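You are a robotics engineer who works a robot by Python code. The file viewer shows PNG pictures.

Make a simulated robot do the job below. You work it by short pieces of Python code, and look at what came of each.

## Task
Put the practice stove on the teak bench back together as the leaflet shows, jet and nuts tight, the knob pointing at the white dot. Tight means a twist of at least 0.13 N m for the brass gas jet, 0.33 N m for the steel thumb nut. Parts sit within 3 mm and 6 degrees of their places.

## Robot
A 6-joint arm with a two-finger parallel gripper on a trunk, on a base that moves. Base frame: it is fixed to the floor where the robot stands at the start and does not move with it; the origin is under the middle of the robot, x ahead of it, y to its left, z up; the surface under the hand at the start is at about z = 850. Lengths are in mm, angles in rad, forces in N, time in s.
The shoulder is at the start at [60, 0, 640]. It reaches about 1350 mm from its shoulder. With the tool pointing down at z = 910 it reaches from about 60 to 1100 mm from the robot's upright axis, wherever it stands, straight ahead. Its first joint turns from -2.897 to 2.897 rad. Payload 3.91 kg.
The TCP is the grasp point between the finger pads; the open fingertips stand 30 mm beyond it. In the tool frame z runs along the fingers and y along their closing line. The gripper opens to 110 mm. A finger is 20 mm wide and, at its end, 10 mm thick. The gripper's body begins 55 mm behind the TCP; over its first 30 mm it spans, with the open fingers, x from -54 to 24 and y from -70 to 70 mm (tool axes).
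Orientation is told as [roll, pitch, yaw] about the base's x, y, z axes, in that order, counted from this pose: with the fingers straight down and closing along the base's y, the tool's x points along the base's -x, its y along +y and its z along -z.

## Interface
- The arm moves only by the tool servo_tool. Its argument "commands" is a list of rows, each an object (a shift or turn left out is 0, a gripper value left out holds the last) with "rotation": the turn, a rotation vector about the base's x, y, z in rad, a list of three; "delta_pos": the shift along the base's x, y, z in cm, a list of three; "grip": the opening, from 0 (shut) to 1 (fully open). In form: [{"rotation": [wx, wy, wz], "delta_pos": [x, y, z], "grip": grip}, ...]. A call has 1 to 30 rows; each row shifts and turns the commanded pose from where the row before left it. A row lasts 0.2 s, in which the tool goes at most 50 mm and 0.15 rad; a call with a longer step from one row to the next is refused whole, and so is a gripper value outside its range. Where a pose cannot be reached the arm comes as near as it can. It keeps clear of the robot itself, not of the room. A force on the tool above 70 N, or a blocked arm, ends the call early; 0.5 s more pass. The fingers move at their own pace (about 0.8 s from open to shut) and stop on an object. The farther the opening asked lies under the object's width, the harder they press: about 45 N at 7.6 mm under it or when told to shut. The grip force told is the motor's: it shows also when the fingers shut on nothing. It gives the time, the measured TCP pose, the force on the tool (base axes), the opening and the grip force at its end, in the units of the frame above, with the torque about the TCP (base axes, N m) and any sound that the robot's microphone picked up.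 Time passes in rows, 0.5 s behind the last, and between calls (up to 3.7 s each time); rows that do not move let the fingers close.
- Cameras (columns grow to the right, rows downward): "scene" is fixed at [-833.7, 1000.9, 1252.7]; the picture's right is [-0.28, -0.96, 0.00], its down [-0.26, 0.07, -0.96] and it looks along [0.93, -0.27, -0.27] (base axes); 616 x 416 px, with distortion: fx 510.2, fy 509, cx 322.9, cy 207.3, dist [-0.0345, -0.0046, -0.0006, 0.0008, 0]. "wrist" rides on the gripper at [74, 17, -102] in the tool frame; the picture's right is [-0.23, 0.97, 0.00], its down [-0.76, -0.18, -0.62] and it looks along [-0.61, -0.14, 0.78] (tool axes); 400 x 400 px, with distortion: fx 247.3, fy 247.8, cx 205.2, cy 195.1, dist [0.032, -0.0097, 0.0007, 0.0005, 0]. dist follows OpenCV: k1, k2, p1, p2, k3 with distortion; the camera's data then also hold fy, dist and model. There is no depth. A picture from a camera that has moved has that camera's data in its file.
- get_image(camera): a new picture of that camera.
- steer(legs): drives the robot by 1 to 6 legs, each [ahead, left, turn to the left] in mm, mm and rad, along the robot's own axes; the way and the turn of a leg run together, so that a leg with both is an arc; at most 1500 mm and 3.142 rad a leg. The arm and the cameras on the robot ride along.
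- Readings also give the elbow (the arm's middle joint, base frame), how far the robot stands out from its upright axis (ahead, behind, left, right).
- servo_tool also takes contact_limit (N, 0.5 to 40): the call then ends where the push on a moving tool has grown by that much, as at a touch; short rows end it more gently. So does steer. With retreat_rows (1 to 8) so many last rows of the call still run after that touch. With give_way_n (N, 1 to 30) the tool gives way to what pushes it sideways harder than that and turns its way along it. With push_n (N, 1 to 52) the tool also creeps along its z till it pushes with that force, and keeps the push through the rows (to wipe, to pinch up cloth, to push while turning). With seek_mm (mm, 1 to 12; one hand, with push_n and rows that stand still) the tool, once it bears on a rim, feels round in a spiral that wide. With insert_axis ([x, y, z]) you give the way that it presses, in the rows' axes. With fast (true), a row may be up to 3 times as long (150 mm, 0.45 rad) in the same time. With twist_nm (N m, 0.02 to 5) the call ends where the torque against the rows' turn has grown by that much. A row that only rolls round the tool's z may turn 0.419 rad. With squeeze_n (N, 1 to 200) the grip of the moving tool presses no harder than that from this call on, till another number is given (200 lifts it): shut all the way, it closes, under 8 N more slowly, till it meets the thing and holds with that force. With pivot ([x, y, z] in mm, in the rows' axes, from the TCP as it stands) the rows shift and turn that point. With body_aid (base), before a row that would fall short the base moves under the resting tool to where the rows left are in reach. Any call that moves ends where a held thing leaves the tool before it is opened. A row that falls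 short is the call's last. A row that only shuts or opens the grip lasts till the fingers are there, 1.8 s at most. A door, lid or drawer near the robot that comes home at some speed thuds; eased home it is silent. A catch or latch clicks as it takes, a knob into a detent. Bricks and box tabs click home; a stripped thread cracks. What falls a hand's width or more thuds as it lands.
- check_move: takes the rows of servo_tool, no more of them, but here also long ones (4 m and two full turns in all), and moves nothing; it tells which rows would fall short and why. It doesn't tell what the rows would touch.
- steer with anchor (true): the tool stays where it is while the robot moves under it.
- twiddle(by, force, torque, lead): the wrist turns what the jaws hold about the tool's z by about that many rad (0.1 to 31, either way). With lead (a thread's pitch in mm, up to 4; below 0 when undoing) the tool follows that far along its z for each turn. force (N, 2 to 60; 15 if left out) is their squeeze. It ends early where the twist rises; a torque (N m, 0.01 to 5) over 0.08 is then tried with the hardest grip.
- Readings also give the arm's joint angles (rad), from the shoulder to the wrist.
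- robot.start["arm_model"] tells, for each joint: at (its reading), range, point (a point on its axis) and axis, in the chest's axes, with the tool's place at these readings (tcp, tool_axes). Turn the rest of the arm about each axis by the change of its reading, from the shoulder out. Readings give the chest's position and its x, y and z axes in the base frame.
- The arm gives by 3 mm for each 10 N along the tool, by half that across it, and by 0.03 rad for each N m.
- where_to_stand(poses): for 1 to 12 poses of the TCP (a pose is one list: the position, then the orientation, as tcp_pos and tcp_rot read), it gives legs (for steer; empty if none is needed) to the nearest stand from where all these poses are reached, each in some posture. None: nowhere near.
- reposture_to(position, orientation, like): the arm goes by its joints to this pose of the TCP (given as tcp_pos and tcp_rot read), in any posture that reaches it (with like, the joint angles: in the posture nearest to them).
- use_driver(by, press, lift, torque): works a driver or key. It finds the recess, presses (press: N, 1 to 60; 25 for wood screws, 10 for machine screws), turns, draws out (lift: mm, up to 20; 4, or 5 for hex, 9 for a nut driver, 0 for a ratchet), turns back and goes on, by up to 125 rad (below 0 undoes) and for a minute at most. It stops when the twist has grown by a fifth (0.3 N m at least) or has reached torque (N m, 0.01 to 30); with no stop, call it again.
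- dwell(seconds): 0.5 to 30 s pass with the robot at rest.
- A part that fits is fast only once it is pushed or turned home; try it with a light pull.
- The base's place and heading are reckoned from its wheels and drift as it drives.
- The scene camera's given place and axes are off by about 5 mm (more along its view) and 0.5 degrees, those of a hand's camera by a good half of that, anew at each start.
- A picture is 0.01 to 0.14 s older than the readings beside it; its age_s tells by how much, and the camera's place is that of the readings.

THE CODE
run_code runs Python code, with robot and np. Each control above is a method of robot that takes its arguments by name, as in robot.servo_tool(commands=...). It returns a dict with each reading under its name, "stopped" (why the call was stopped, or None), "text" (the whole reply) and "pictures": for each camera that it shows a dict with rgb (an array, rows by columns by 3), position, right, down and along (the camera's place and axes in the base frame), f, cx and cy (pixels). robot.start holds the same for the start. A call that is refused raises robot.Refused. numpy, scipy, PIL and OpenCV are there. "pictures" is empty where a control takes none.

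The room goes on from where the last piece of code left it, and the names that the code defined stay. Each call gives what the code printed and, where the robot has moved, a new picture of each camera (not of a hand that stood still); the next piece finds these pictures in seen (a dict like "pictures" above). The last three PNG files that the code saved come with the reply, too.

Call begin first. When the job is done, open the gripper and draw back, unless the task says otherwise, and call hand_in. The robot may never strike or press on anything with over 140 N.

Request:
begin()

```text
The code runs in /workdir/runs/start0.
clock: 0.0
tcp_pos: [534.7, 260.1, 1141.8]
tcp_rot: [0.0, 0.003, 0.001]
force: [0.0, -0.4, 0.9]
moment: [0.0, 0.02, 0.02]
width: 110.1
gripper_force: 0.1
joint angles: [-0.503, -0.077, 0.0, 1.525, 0.0, 1.693, 0.503]
elbow: [61.4, -1.1, 1235.6]
robot x, y, heading: [1.6, -1.9, -0.001]
stands out: [646.0, 305.0, 330.0, 305.0]
chest position: [61.1, 0.3, 640.5]
chest axes: [[1.0, 0.0, -0.0024], [0.0, 1.0, -0.0008], [0.0024, 0.0008, 1.0]]
at 0 s; pictures: scene, wrist
```

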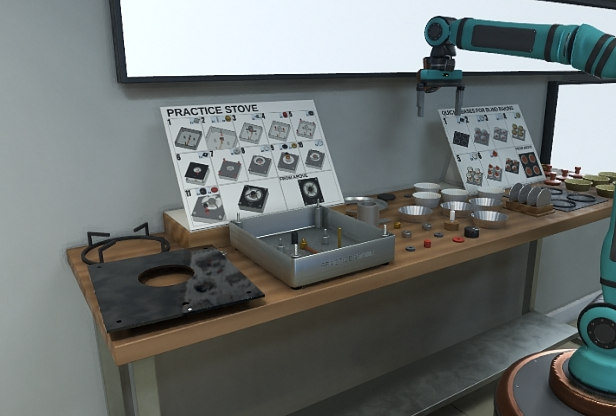

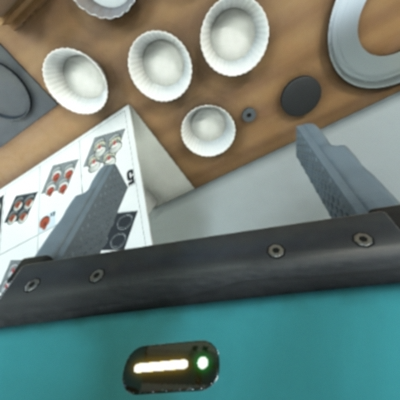

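```python
import cv2, json
from PIL import Image
for k,v in robot.start.items():
    if k!='pictures': print(k, v)
for c,p in robot.start['pictures'].items():
    print(c, {k:v for k,v in p.items() if k!='rgb'})
im=robot.start['pictures']['scene']['rgb']
Image.fromarray(im).resize((1848,1248),Image.LANCZOS).save('s.png')
Image.fromarray(im[90:240,150:360]).resize((1470,1050),Image.LANCZOS).save('s2.png')
```

```text
stopped None
text clock: 0.0
tcp_pos: [534.7, 260.1, 1141.8]
tcp_rot: [0.0, 0.003, 0.001]
force: [0.0, -0.4, 0.9]
moment: [0.0, 0.02, 0.02]
width: 110.1
gripper_force: 0.1
joint angles: [-0.503, -0.077, 0.0, 1.525, 0.0, 1.693, 0.503]
elbow: [61.4, -1.1, 1235.6]
robot x, y, heading: [1.6, -1.9, -0.001]
stands out: [646.0, 305.0, 330.0, 305.0]
chest position: [61.1, 0.3, 640.5]
chest axes: [[1.0, 0.0, -0.0024], [0.0, 1.0, -0.0008], [0.0024, 0.0008, 1.0]]
clock 0.0
tcp_pos [534.7, 260.1, 1141.8]
tcp_rot [0.0, 0.003, 0.001]
force [0.0, -0.4, 0.9]
moment [0.0, 0.02, 0.02]
width 110.1
gripper_force 0.1
joint angles [-0.503, -0.077, 0.0, 1.525, 0.0, 1.693, 0.503]
elbow [61.4, -1.1, 1235.6]
robot x, y, heading [1.6, -1.9, -0.001]
stands out [646.0, 305.0, 330.0, 305.0]
chest position [61.1, 0.3, 640.5]
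chest axes [[1.0, 0.0, -0.0024], [0.0, 1.0, -0.0008], [0.0024, 0.0008, 1.0]]
arm_model {'at': [-0.50335, -0.07732, 0.0, 1.52507, -0.0007, 1.69245, 0.50335], 'range': [[-2.86234, 2.86234], [-1.46608, 2.05949], [0.0, 0.0], [0.03491, 2.56563], [-2.86234, 2.86234], [-2.00713, 2.00713], [-3.00197, 3.00197]], 'point': [[-1.2, -0.4, -149.3], [-1.5, -0.5, 0.7], [-14.0, -7.3, 177.9], [-2.7, -0.8, 595.3], [144.4, 80.2, 663.1], [467.7, 258.3, 709.7], [468.0, 258.4, 639.7]], 'axis': [[0.0024, 0.0008, -1.0], [-0.4824, 0.8759, -0.0005], [0.0, 0.0, 0.0], [-0.4824, 0.8759, -0.0005], [0.869, 0.4787, 0.1252], [-0.4823, 0.876, -0.0012], [0.0039, 0.0008, -1.0]], 'slides': [False, False, False, False, False, False, False], 'tcp': [468.5, 258.5, 504.7], 'tool_axes': [[-1.0, 0.0001, -0.0039], [0.0001, 1.0, 0.0008], [0.0039, 0.0008, -1.0]]}
scene {'position': array([-833.7, 1000.9, 1252.7]), 'right': array([-0.2765, -0.961 ,  0.    ]), 'down': array([-0.2589,  0.0745, -0.963 ]), 'along': array([ 0.9255, -0.2663, -0.2695]), 'f': 510.2, 'cx': 322.9, 'cy': 207.3, 'fy': 509.0, 'dist': array([-0.0345, -0.0046, -0.0006,  0.0008,  0.    ]), 'model': 'radial', 'age_s': 0.112}
wrist {'position': array([ 459.2,  278.1, 1242.5]), 'right': array([ 0.228 ,  0.9736, -0.0012]), 'down': array([ 0.7623, -0.1778,  0.6224]), 'along': array([ 0.6057, -0.1428, -0.7828]), 'f': 247.3, 'cx': 205.2, 'cy': 195.1, 'fy': 247.8, 'dist': array([ 0.032 , -0.0097,  0.0007,  0.0005,  0.    ]), 'model': 'radial', 'age_s': 0.036}
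at 0 s; pictures: s.png, s2.png
```

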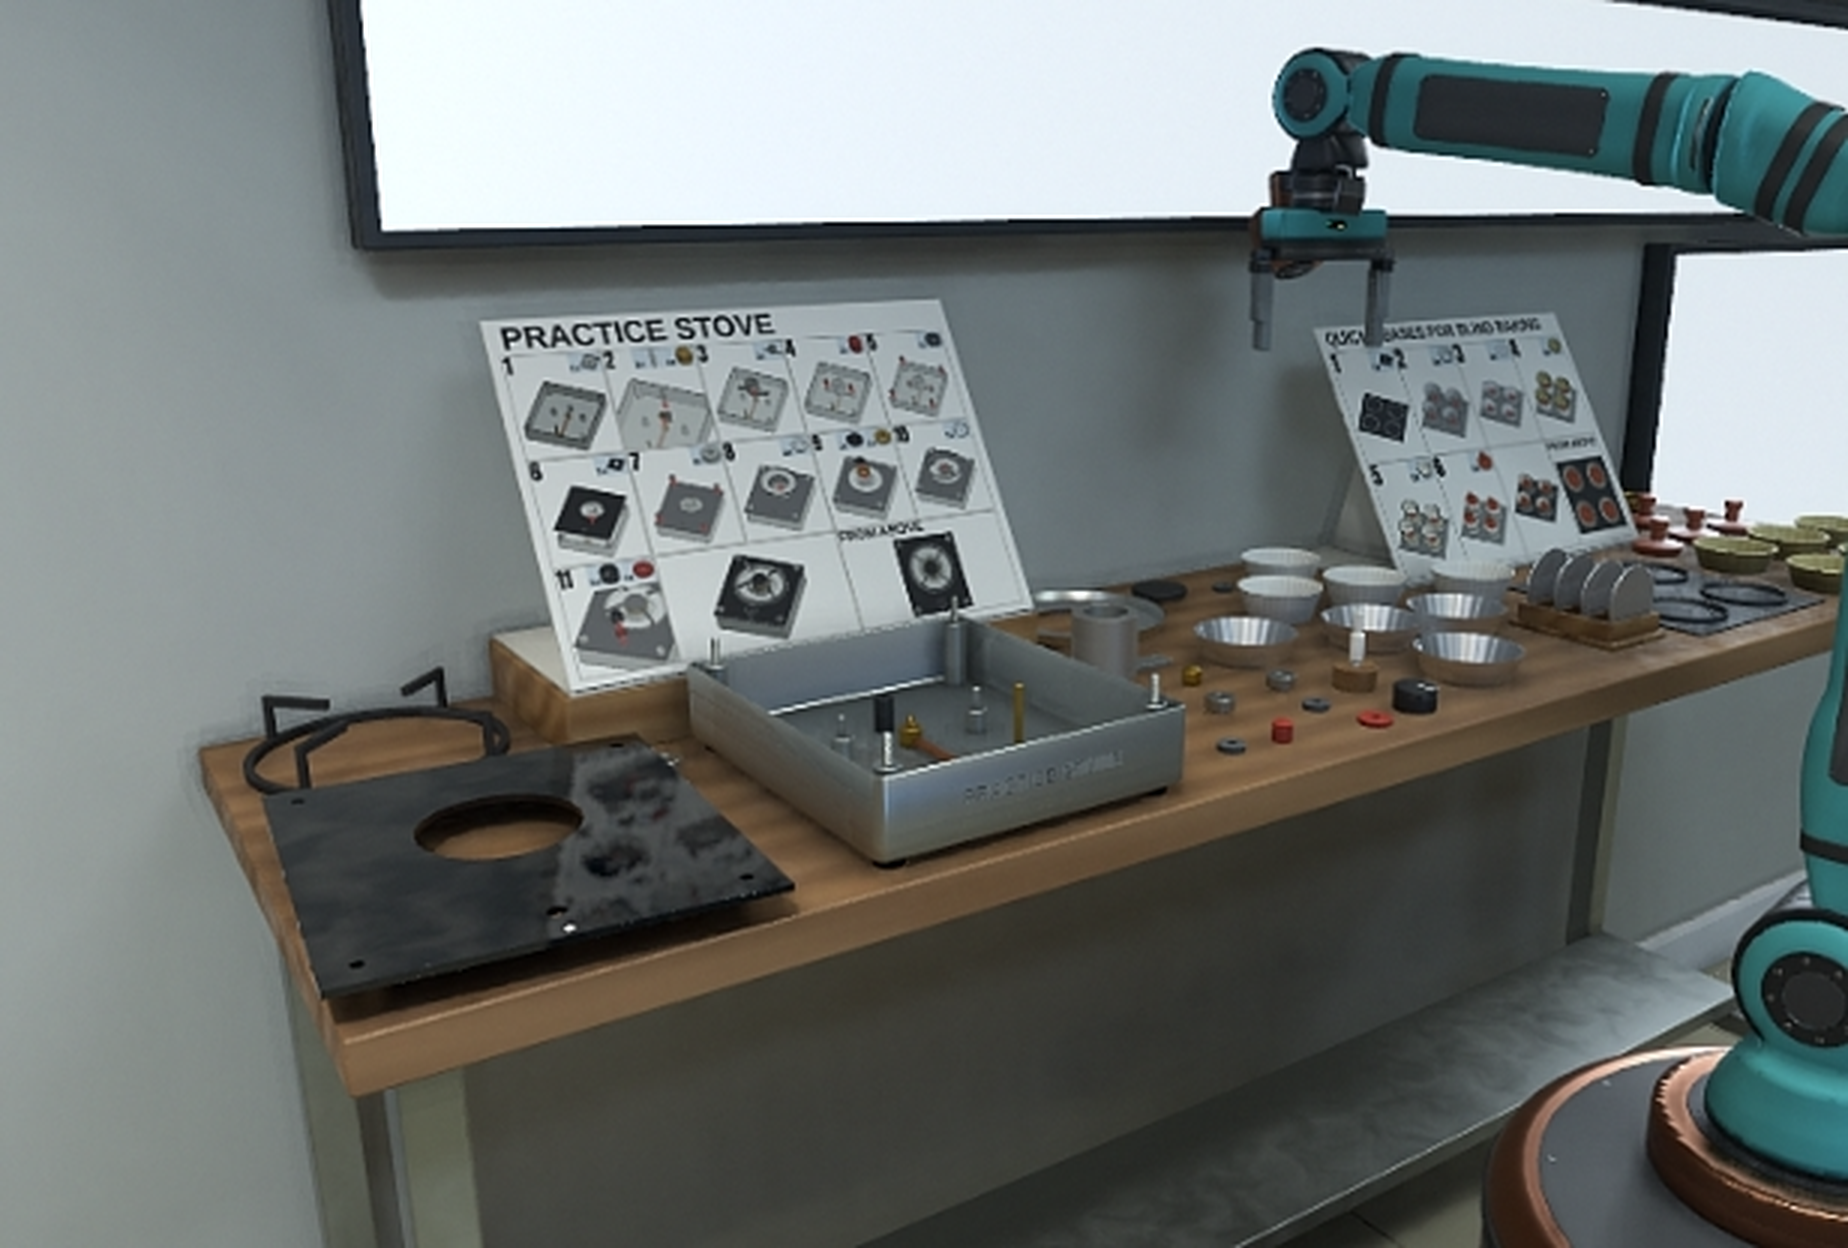

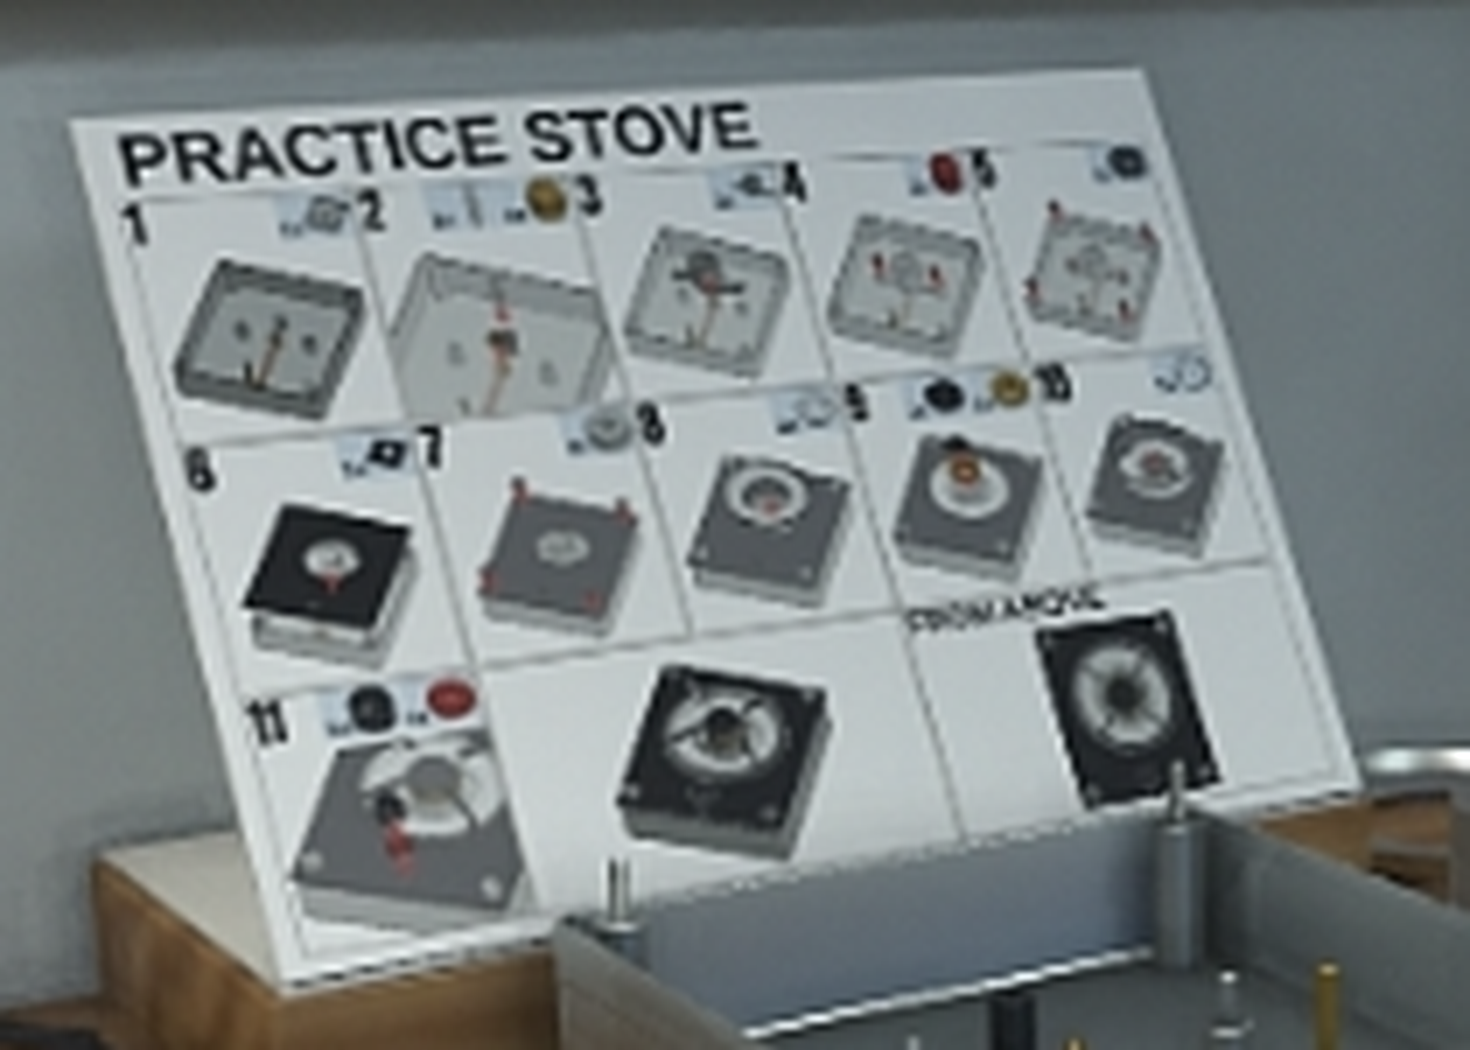

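```python
from scipy.spatial.transform import Rotation as Rot
np.set_printoptions(precision=3,suppress=True,linewidth=150)
def camK(p): return np.array([[p['f'],0,p['cx']],[0,p['fy'],p['cy']],[0,0,1]])
def camR(p):
    R=np.array([p['right'],p['down'],p['along']],float)
    u,s,vt=np.linalg.svd(R); return u@vt
def ray(p,u,v):
    n=cv2.undistortPoints(np.array([[[u,v]]],float),camK(p),np.array(p['dist'],float))[0,0]
    d=camR(p).T@np.array([n[0],n[1],1.]); return d/np.linalg.norm(d)
def onz(p,u,v,z):
    d=ray(p,u,v); o=np.array(p['position'],float); return o+d*(z-o[2])/d[2]
def proj(p,X):
    X=np.atleast_2d(np.array(X,float)); Y=(X-np.array(p['position']))@camR(p).T
    uv,_=cv2.projectPoints(Y,np.zeros(3),np.zeros(3),camK(p),np.array(p['dist'],float)); return uv[:,0,:]
def tri(obs):
    A=np.zeros((3,3));b=np.zeros(3)
    for p,u,v in obs:
        d=ray(p,u,v);M=np.eye(3)-np.outer(d,d);A+=M;b+=M@np.array(p['position'])
    X=np.linalg.solve(A,b)
    return X,[np.round(proj(p,X)[0]-[u,v],1) for p,u,v in obs]
S0=robot.start['pictures']['scene']
for n,(u,v,z) in dict(bench_fl=(345,1042,850),bench_bl=(200,748,850),bench_fr=(1840,608,850),stove_fl=(885,865,850),stove_fr=(1170,795,850),stove_bl=(705,750,850),plate_fl=(325,995,870),plate_fr=(795,885,870),plate_bl=(265,795,870),plate_br=(640,735,870),knob=(1415,700,855),leaf_bl=(570,695,890),leaf_br=(1030,605,890),blockfl=(570,742,850),blockbl=(495,690,850),support=(380,760,855),drip=(1100,610,860)).items():
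    print(n,onz(S0,(u+.5)/3-.5,(v+.5)/3-.5,z))
```

```text
bench_fl [-107.373 1113.996  850.   ]
bench_bl [ 370.454 1264.248  850.   ]
bench_fr [ 356.825 -267.274  850.   ]
stove_fl [ 24.144 809.071 850.   ]
stove_fr [ 82.273 592.206 850.   ]
stove_bl [262.14  893.168 850.   ]
plate_fl [ -93.752 1122.502  870.   ]
plate_fr [-31.003 874.639 870.   ]
plate_bl [ 200.51  1191.553  870.   ]
plate_br [252.676 940.98  870.   ]
knob [205.622 322.636 855.   ]
leaf_bl [300.841 988.24  890.   ]
leaf_br [455.477 572.375 890.   ]
blockfl [307.987 990.799 850.   ]
blockbl [ 457.226 1047.795  850.   ]
support [ 292.062 1127.146  855.   ]
drip [524.972 476.845 860.   ]
at 0 s; pictures: none, as the robot has not moved
```

```python
r=robot.steer(legs=[[0,0,0.324],[-150,0,0],[0,560,0]])
print(r['text'])
```

```text
clock: 5.2
tcp_pos: [94.1, 891.9, 1140.9]
tcp_rot: [-0.003, 0.002, 0.345]
force: [0.1, 0.0, -0.2]
moment: [0.05, 0.02, 0.03]
width: 110.1
gripper_force: 0.0
joint angles: [-0.503, -0.077, 0.0, 1.525, 0.0, 1.693, 0.503]
elbow: [-264.6, 489.4, 1235.1]
robot x, y, heading: [-323.2, 470.3, 0.347]
stands out: [646.0, 305.0, 330.0, 305.0]
chest position: [-262.9, 490.1, 639.6]
chest axes: [[0.9413, 0.3374, -0.0024], [-0.3374, 0.9413, -0.0006], [0.0021, 0.0014, 1.0]]
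at 5 s; pictures: scene, wrist
```

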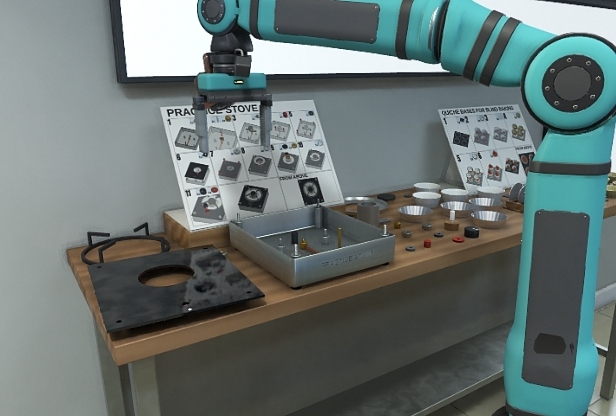

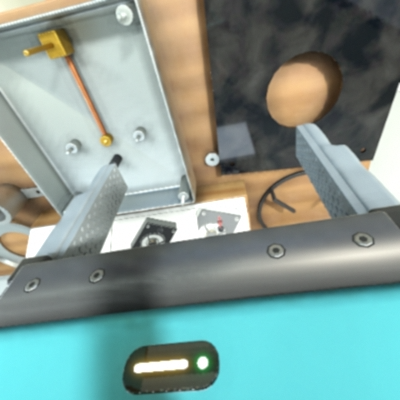

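```python
TH=0.324
RW=Rot.from_rotvec([0,0,TH]).as_matrix()   # W->base
R0=np.diag([-1.,1,-1])
def Rrpy(r,p,y): return Rot.from_euler('xyz',[r,p,y]).as_matrix()@R0
last=r
LOG=[]
def pose(r=None):
    r=r or last
    return RW.T@np.array(r['tcp_pos']), RW.T@Rrpy(*r['tcp_rot'])
def rpy(R): return Rot.from_matrix(R@R0).as_euler('xyz')
def toW(p):
    q=dict(p)
    for k in('position','right','down','along'): q[k]=RW.T@np.array(p[k],float)
    return q
def st(r=None,tag=''):
    r=r or last
    P,R=pose(r)
    extra=[l for l in r['text'].split('\n') if not any(l.startswith(k) for k in('clock','tcp_','force:','moment','width','gripper_force','joint a','elbow','robot x','stands','chest'))]
    print(tag,'P',P.round(1),'rpy',rpy(R).round(3),'F',(RW.T@np.array(r['force'])).round(1),'M',(RW.T@np.array(r['moment'])).round(2),'w',r['width'],'gf',r['gripper_force'],'j7',r['joint angles'][-1],'stop',r['stopped'],extra)
def servo(rows,**kw):
    global last
    cm=[]
    for dp,w,g in rows:
        c={'delta_pos':[float(x) for x in RW@np.array(dp,float)/10],'rotation':[float(x) for x in RW@np.array(w,float)]}
        if g is not None: c['grip']=float(np.clip(g/110.,0,1))
        cm.append(c)
    for k in('insert_axis','pivot'):
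        if k in kw: kw[k]=[float(x) for x in RW@np.array(kw[k],float)]
    last=robot.servo_tool(commands=cm,**kw); LOG.append(last['text'])
    return last
Z3=(0,0,0)
def goto(P=None,R=None,step=35,rstep=0.12,g=None,hold=0,**kw):
    P0,Rc=pose()
    P=P0 if P is None else np.array(P,float); R=Rc if R is None else R
    dp=P-P0; w=Rot.from_matrix(R@Rc.T).as_rotvec()
    n=int(max(1,np.ceil(np.linalg.norm(dp)/step),np.ceil(np.linalg.norm(w)/rstep)))
    rows=[(dp/n,w/n,g)]*n+[(Z3,Z3,g)]*hold
    for i in range(0,len(rows),30):
        r=servo(rows[i:i+30],**kw)
        if r['stopped']: print('STOPPED',r['stopped']); break
    return r
def grip(w,n=1,**kw): return servo([(Z3,Z3,w)]*n,**kw)
PICS={}
def snap(name=None,cam='wrist'):
    r=robot.get_image(camera=cam)
    p=toW(r['pictures'][cam])
    p['tcp']=pose()
    if name: PICS[name]=p
    return p
def show(p,fn='a.png',box=None,s=2.5,flip=False):
    im=p['rgb'] if isinstance(p,dict) else p
    if box: im=im[box[1]:box[3],box[0]:box[2]]
    if flip: im=im[::-1,::-1]
    Image.fromarray(np.ascontiguousarray(im)).resize((int(im.shape[1]*s),int(im.shape[0]*s)),Image.LANCZOS).save(fn)
def rectify(p,O,ex,ey,w,h,sc):
    # plane picture: O top-left, ex right, ey down, size in mm
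    xs,ys=np.meshgrid(np.arange(int(w*sc))/sc,np.arange(int(h*sc))/sc)
    X=np.array(O)+xs[...,None]*np.array(ex)+ys[...,None]*np.array(ey)
    Y=(X.reshape(-1,3)-p['position'])@camR(p).T
    x=Y[:,0]/Y[:,2];y=Y[:,1]/Y[:,2];k1,k2,p1,p2,k3=p['dist'];r2=x*x+y*y
    rad=1+k1*r2+k2*r2*r2
    u=(x*rad+2*p1*x*y+p2*(r2+2*x*x))*p['f']+p['cx']; v=(y*rad+p1*(r2+2*y*y)+2*p2*x*y)*p['fy']+p['cy']
    bad=(Y[:,2]<=0)|(r2>2.5); u[bad]=-10;v[bad]=-10
    return cv2.remap(p['rgb'],u.reshape(xs.shape).astype(np.float32),v.reshape(xs.shape).astype(np.float32),cv2.INTER_CUBIC)
st()
SW=toW(S0)
wp=toW(seen['wrist']);P,R=pose()
CT=R.T@(wp['position']-P); CR=R.T@camR(wp).T   # camera in tool frame (columns right, down, along)
print(CT,CR)
def s3(u,v): return (u+.5)/3-.5,(v+.5)/3-.5
for n,(u,v,z) in dict(leaf_bl=(570,695,890),leaf_br=(1030,605,890)).items(): print(n,onz(SW,*s3(u,v),z))
# leaflet top corners: same s as bottom corners
for (u,v),s in(((480,321),840.),((940,299),398.)):
    d=ray(SW,*s3(u,v));print(SW['position']+d*(s-SW['position'][1])/d[1])
print(robot.get_image(camera='wrist').keys())
```

```text
P [ 373.2  815.5 1140.9] rpy [-0.003  0.002  0.021] F [ 0.1 -0.  -0.2] M [0.05 0.   0.03] w 110.1 gf 0.0 j7 0.503 stop None []
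[  74.807   18.005 -101.605] [[-0.229 -0.762 -0.605]
 [ 0.973 -0.18  -0.141]
 [-0.001 -0.622  0.783]]
leaf_bl [599.805 841.045 890.   ]
leaf_br [614.    397.588 890.   ]
[ 748.439  840.    1159.195]
[ 760.464  398.    1158.657]
dict_keys(['stopped', 'text', 'taken', 'pictures'])
at 5 s; pictures: none, as the robot has not moved
```

```python
def lookpose(T,R,dist,uv=(205,100)):
    d=CR@np.array([(uv[0]-205.2)/247.3,(uv[1]-195.1)/247.8,1]); d/=np.linalg.norm(d)
    C=np.array(T,float)-R@d*dist
    return C-R@CT
def check(P,R):
    P0,Rc=pose()
    w=Rot.from_matrix(R@Rc.T).as_rotvec()
    return robot.check_move(commands=[{'delta_pos':list(RW@(np.array(P)-P0)/10),'rotation':list(RW@w)}])['text']
RL=Rrpy(0,-0.72,0)@Rot.from_rotvec([0,0,0.22]).as_matrix()
print(RL@CR)
RL2=Rrpy(0,-0.72,0)@Rot.from_rotvec([0,0,-0.22]).as_matrix()
print(RL2@CR)
P=lookpose((680,619,1025),RL2,330);print(P,check(P,RL2))
```

```text
[[ 0.327  0.12   0.937]
 [ 0.9   -0.342 -0.27 ]
 [ 0.288  0.932 -0.22 ]]
[[ 0.007  0.179  0.984]
 [ 1.    -0.009 -0.006]
 [ 0.008  0.984 -0.179]]
[ 522.864  618.67  1170.78 ] every row is in reach
at 5 s; pictures: scene, wrist
```

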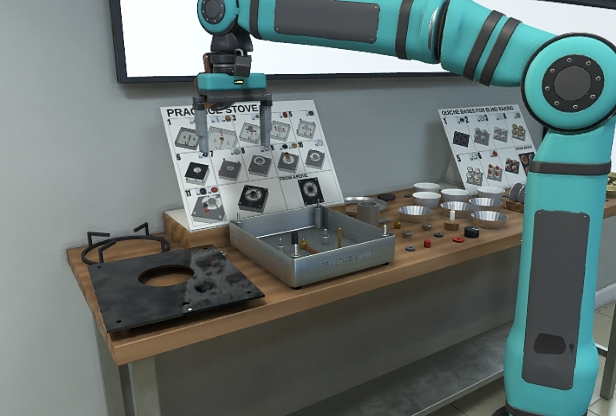

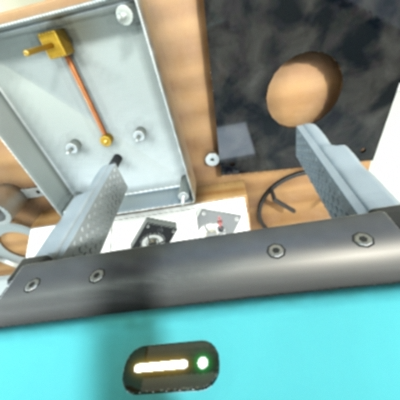

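```python
RL=RL2
goto(P,RL);st()
p=snap('L0');show(p,flip=True)
```

```text
P [ 521.3  620.6 1171.9] rpy [-0.19  -0.699  0.287] F [ 0.1  0.1 -1. ] M [0.03 0.01 0.  ] w 110.1 gf 0.1 j7 -0.03 stop None ["joints allow a turn about the tool's z of: [2.967, -2.967]"]
at 8 s; pictures: scene, wrist, a.png
```

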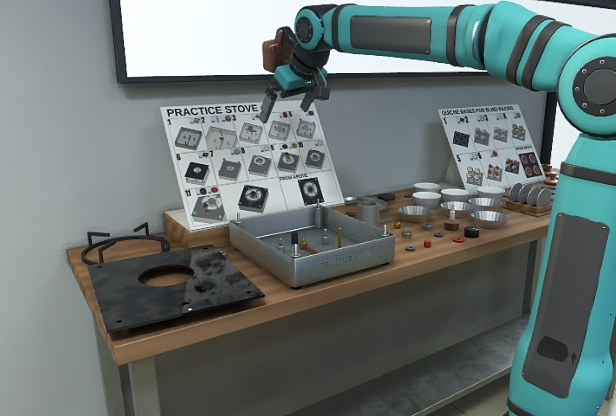

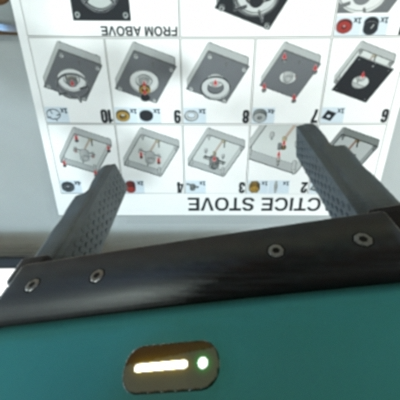

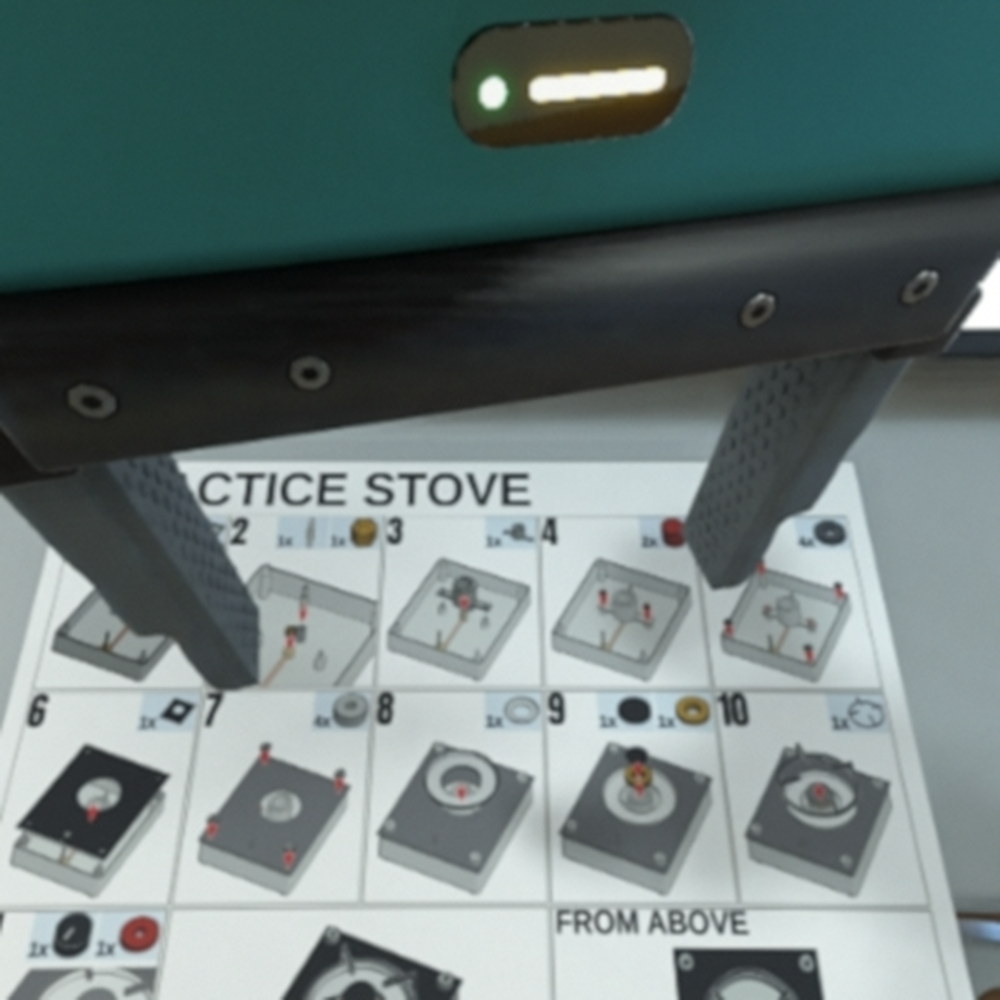

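```python
LO=np.array([748.4,840,1159.]); Lex=np.array([13,-442,0.]);Lex/=np.linalg.norm(Lex); Ley=np.array([-147,-4.3,-269.]);Ley/=np.linalg.norm(Ley); Ln=np.cross(Ley,Lex);print(Ln)
def Lpt(a,b): return LO+a*Lex+b*Ley
def clearL(P,R):
    pts=np.array([[x,y,z] for x in(-10,10) for y in(-66,66) for z in(30,)]+[[x,y,-55] for x in(-54,24) for y in(-70,70)])
    X=P+pts@R.T; return ((X-LO)@Ln).min().round(1),X[:,2].min().round(1)
Image.fromarray(rectify(PICS['L0'],Lpt(-20,-20),Lex,Ley,480,340,2.5)).save('a.png')
for a,b in((95,80),(220,80),(345,80),(345,165),(220,165),(95,165),(70,250),(200,250),(340,250)):
    P=lookpose(Lpt(a,b),RL,195,(205,85));print(a,b,P,clearL(P,RL))
```

```text
[-0.877 -0.026  0.48 ]
95 80 [ 676.503  743.103 1172.921] (np.float64(37.4), np.float64(1134.4))
220 80 [ 680.178  618.157 1172.921] (np.float64(37.4), np.float64(1134.4))
345 80 [ 683.853  493.211 1172.921] (np.float64(37.4), np.float64(1134.4))
345 165 [ 643.097  492.019 1098.339] (np.float64(37.4), np.float64(1059.9))
220 165 [ 639.422  616.965 1098.339] (np.float64(37.4), np.float64(1059.9))
95 165 [ 635.747  741.911 1098.339] (np.float64(37.4), np.float64(1059.9))
70 250 [ 594.255  765.708 1023.757] (np.float64(37.4), np.float64(985.3))
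200 250 [ 598.077  635.764 1023.757] (np.float64(37.4), np.float64(985.3))
340 250 [ 602.193  495.824 1023.757] (np.float64(37.4), np.float64(985.3))
at 8 s; pictures: a.png
```

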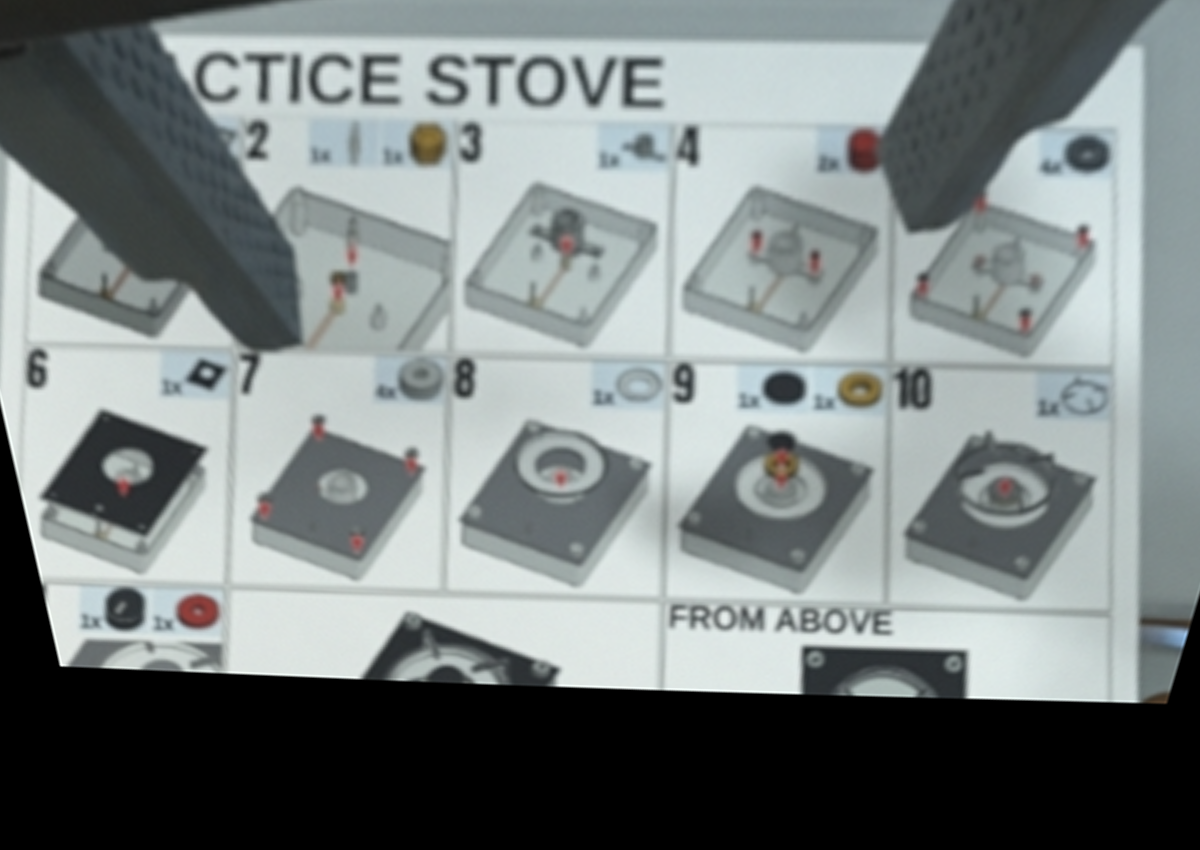

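```python
outs=[]
for i,(a,b) in enumerate(((110,80),(220,80),(335,80))):
    P=lookpose(Lpt(a,b),RL,210,(205,85));goto(P,RL)
    p=snap('L1%d'%i)
    Image.fromarray(rectify(p,Lpt(a-125,b-70),Lex,Ley,250,150,5)).save('a%d.png'%i)
st()
```

```text
P [ 673.1  503.9 1178.7] rpy [-0.192 -0.698  0.292] F [ 0.4 -0.3 -0.1] M [0.03 0.02 0.01] w 110.1 gf 0.1 j7 -0.302 stop None ["joints allow a turn about the tool's z of: [3.316, -2.618]"]
at 14 s; pictures: scene, wrist, a0.png, a1.png, a2.png
```

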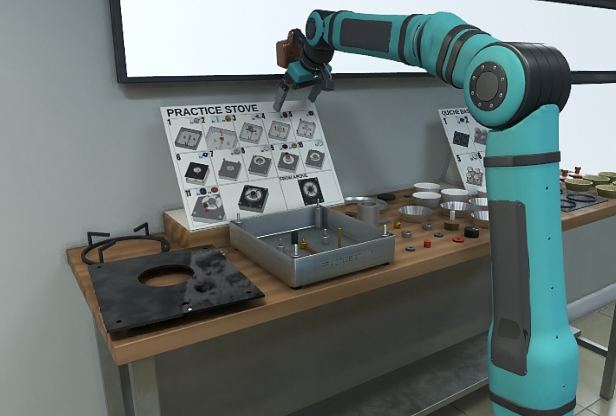

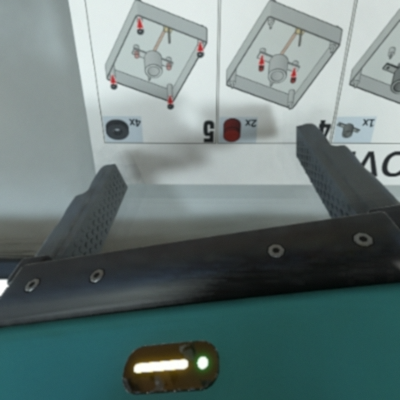

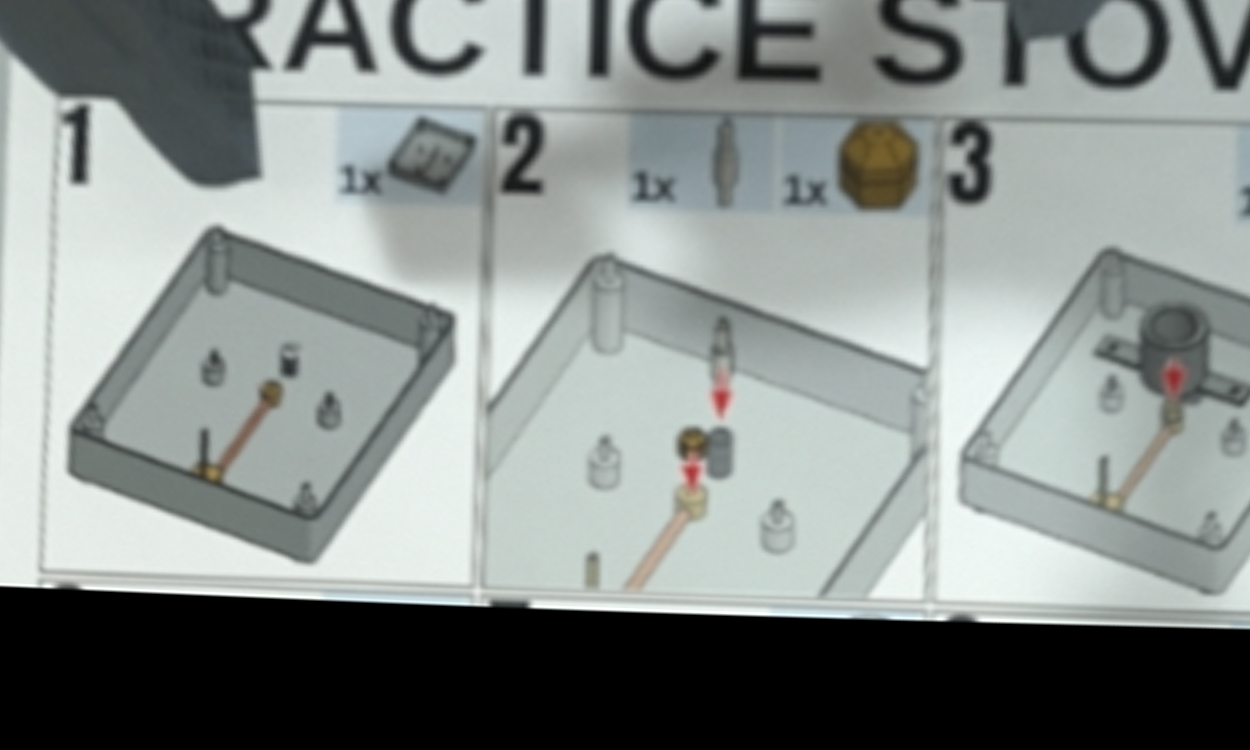

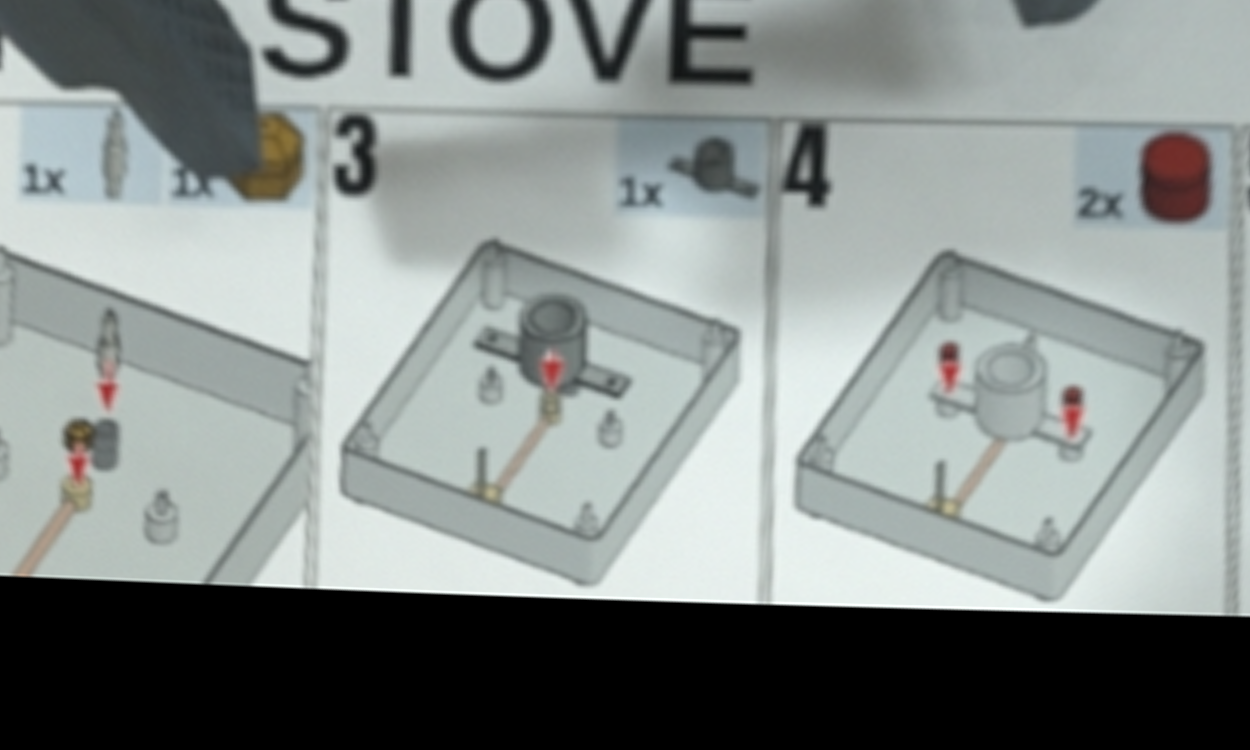

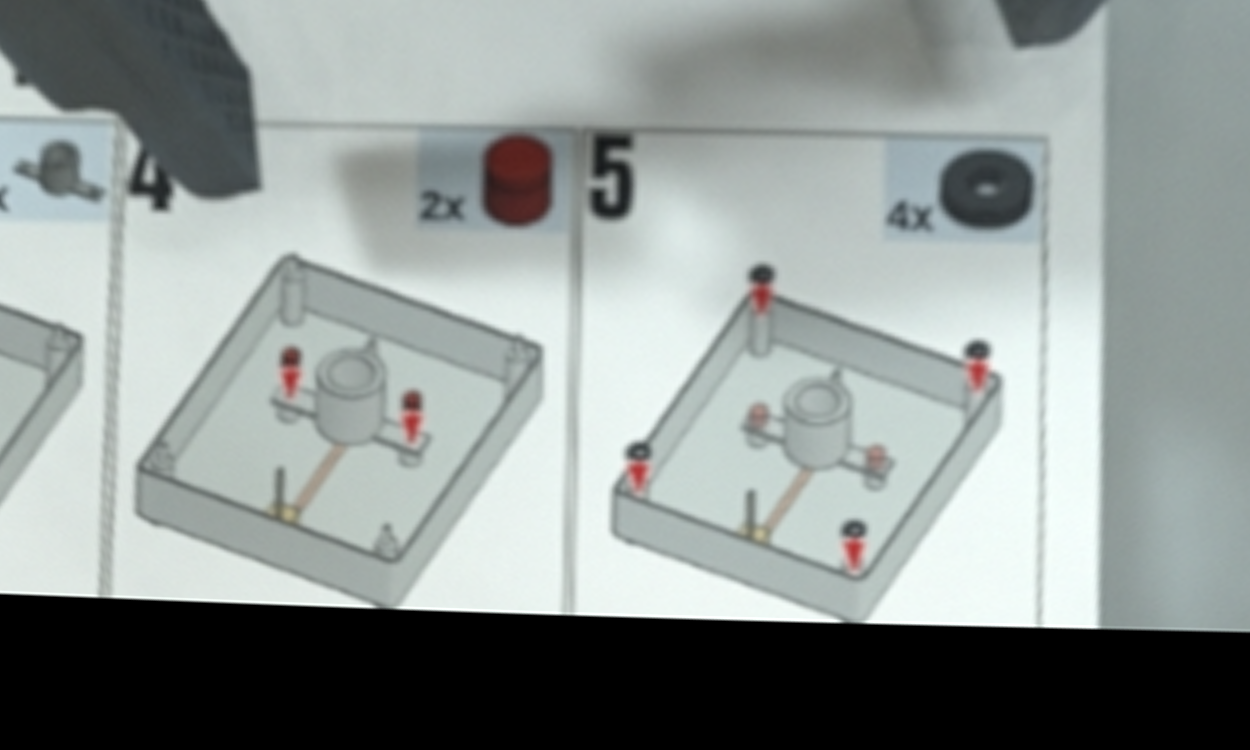

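```python
for i,(a,b) in enumerate(((335,172),(220,172),(100,172))):
    P=lookpose(Lpt(a,b),RL,210,(205,85));goto(P,RL)
    p=snap('L2%d'%i)
    Image.fromarray(rectify(p,Lpt(a-125,b-70),Lex,Ley,250,135,5)).save('a%d.png'%i)
st()
```

```text
P [ 619.8  736.  1102. ] rpy [-0.191 -0.705  0.295] F [ 0.5 -0.6 -0.5] M [-0.01  0.   -0.04] w 110.1 gf 0.0 j7 0.199 stop None ["joints allow a turn about the tool's z of: [2.793, -3.142]"]
at 18 s; pictures: scene, wrist, a0.png, a1.png, a2.png
```

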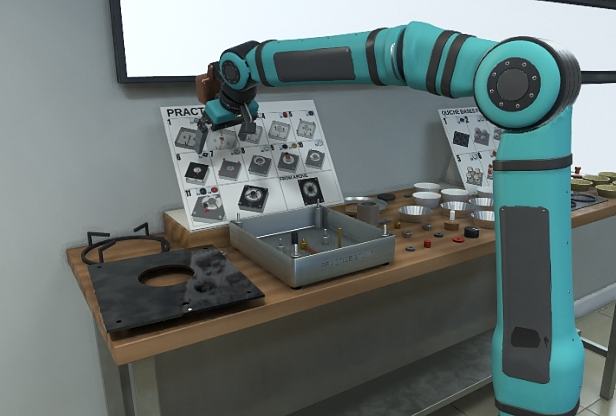

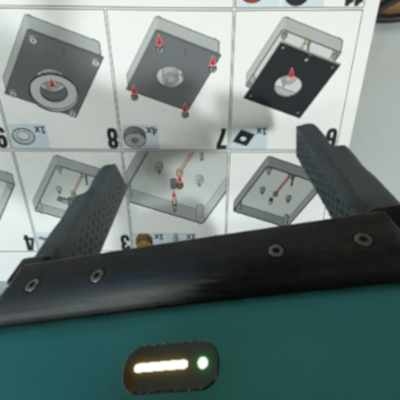

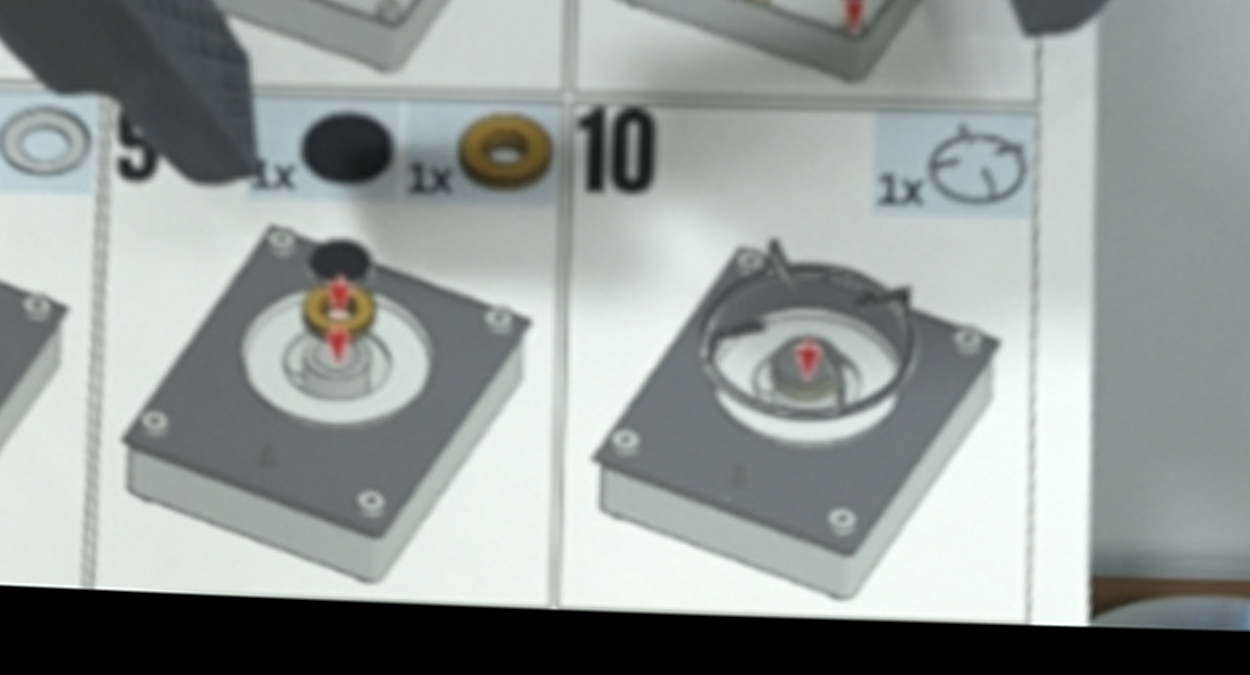

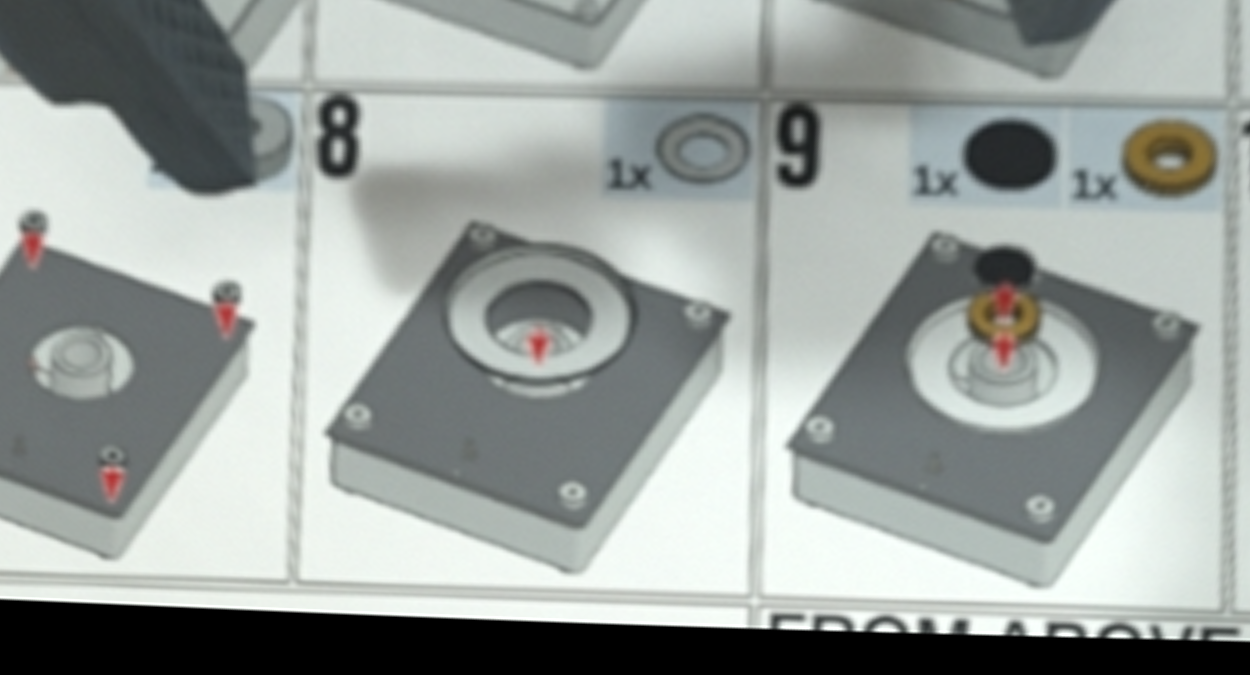

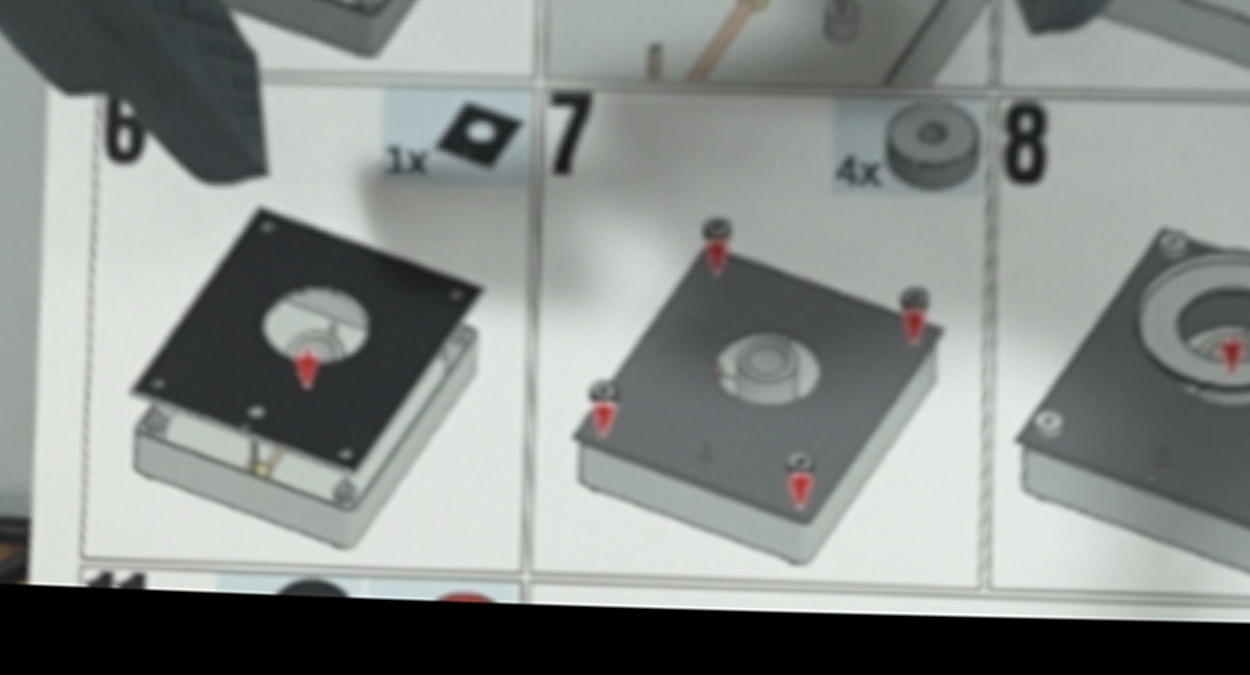

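```python
for i,(a,b) in enumerate(((60,258),(180,258),(335,258))):
    P=lookpose(Lpt(a,b),RL,210,(205,85));print(clearL(P,RL));goto(P,RL)
    p=snap('L3%d'%i)
    Image.fromarray(rectify(p,Lpt(a-95,b-65),Lex,Ley,190,125,7)).save('a%d.png'%i)
st()
```

```text
(np.float64(52.3), np.float64(986.7))
(np.float64(52.3), np.float64(986.7))
(np.float64(52.3), np.float64(986.7))
 P [ 583.6  500.8 1024.5] rpy [-0.192 -0.698  0.288] F [-0.1  0.3  0.7] M [-0.03 -0.02 -0.02] w 110.1 gf 0.1 j7 -0.349 stop None ["joints allow a turn about the tool's z of: [3.316, -2.618]"]
at 23 s; pictures: scene, wrist, a0.png, a1.png, a2.png
```

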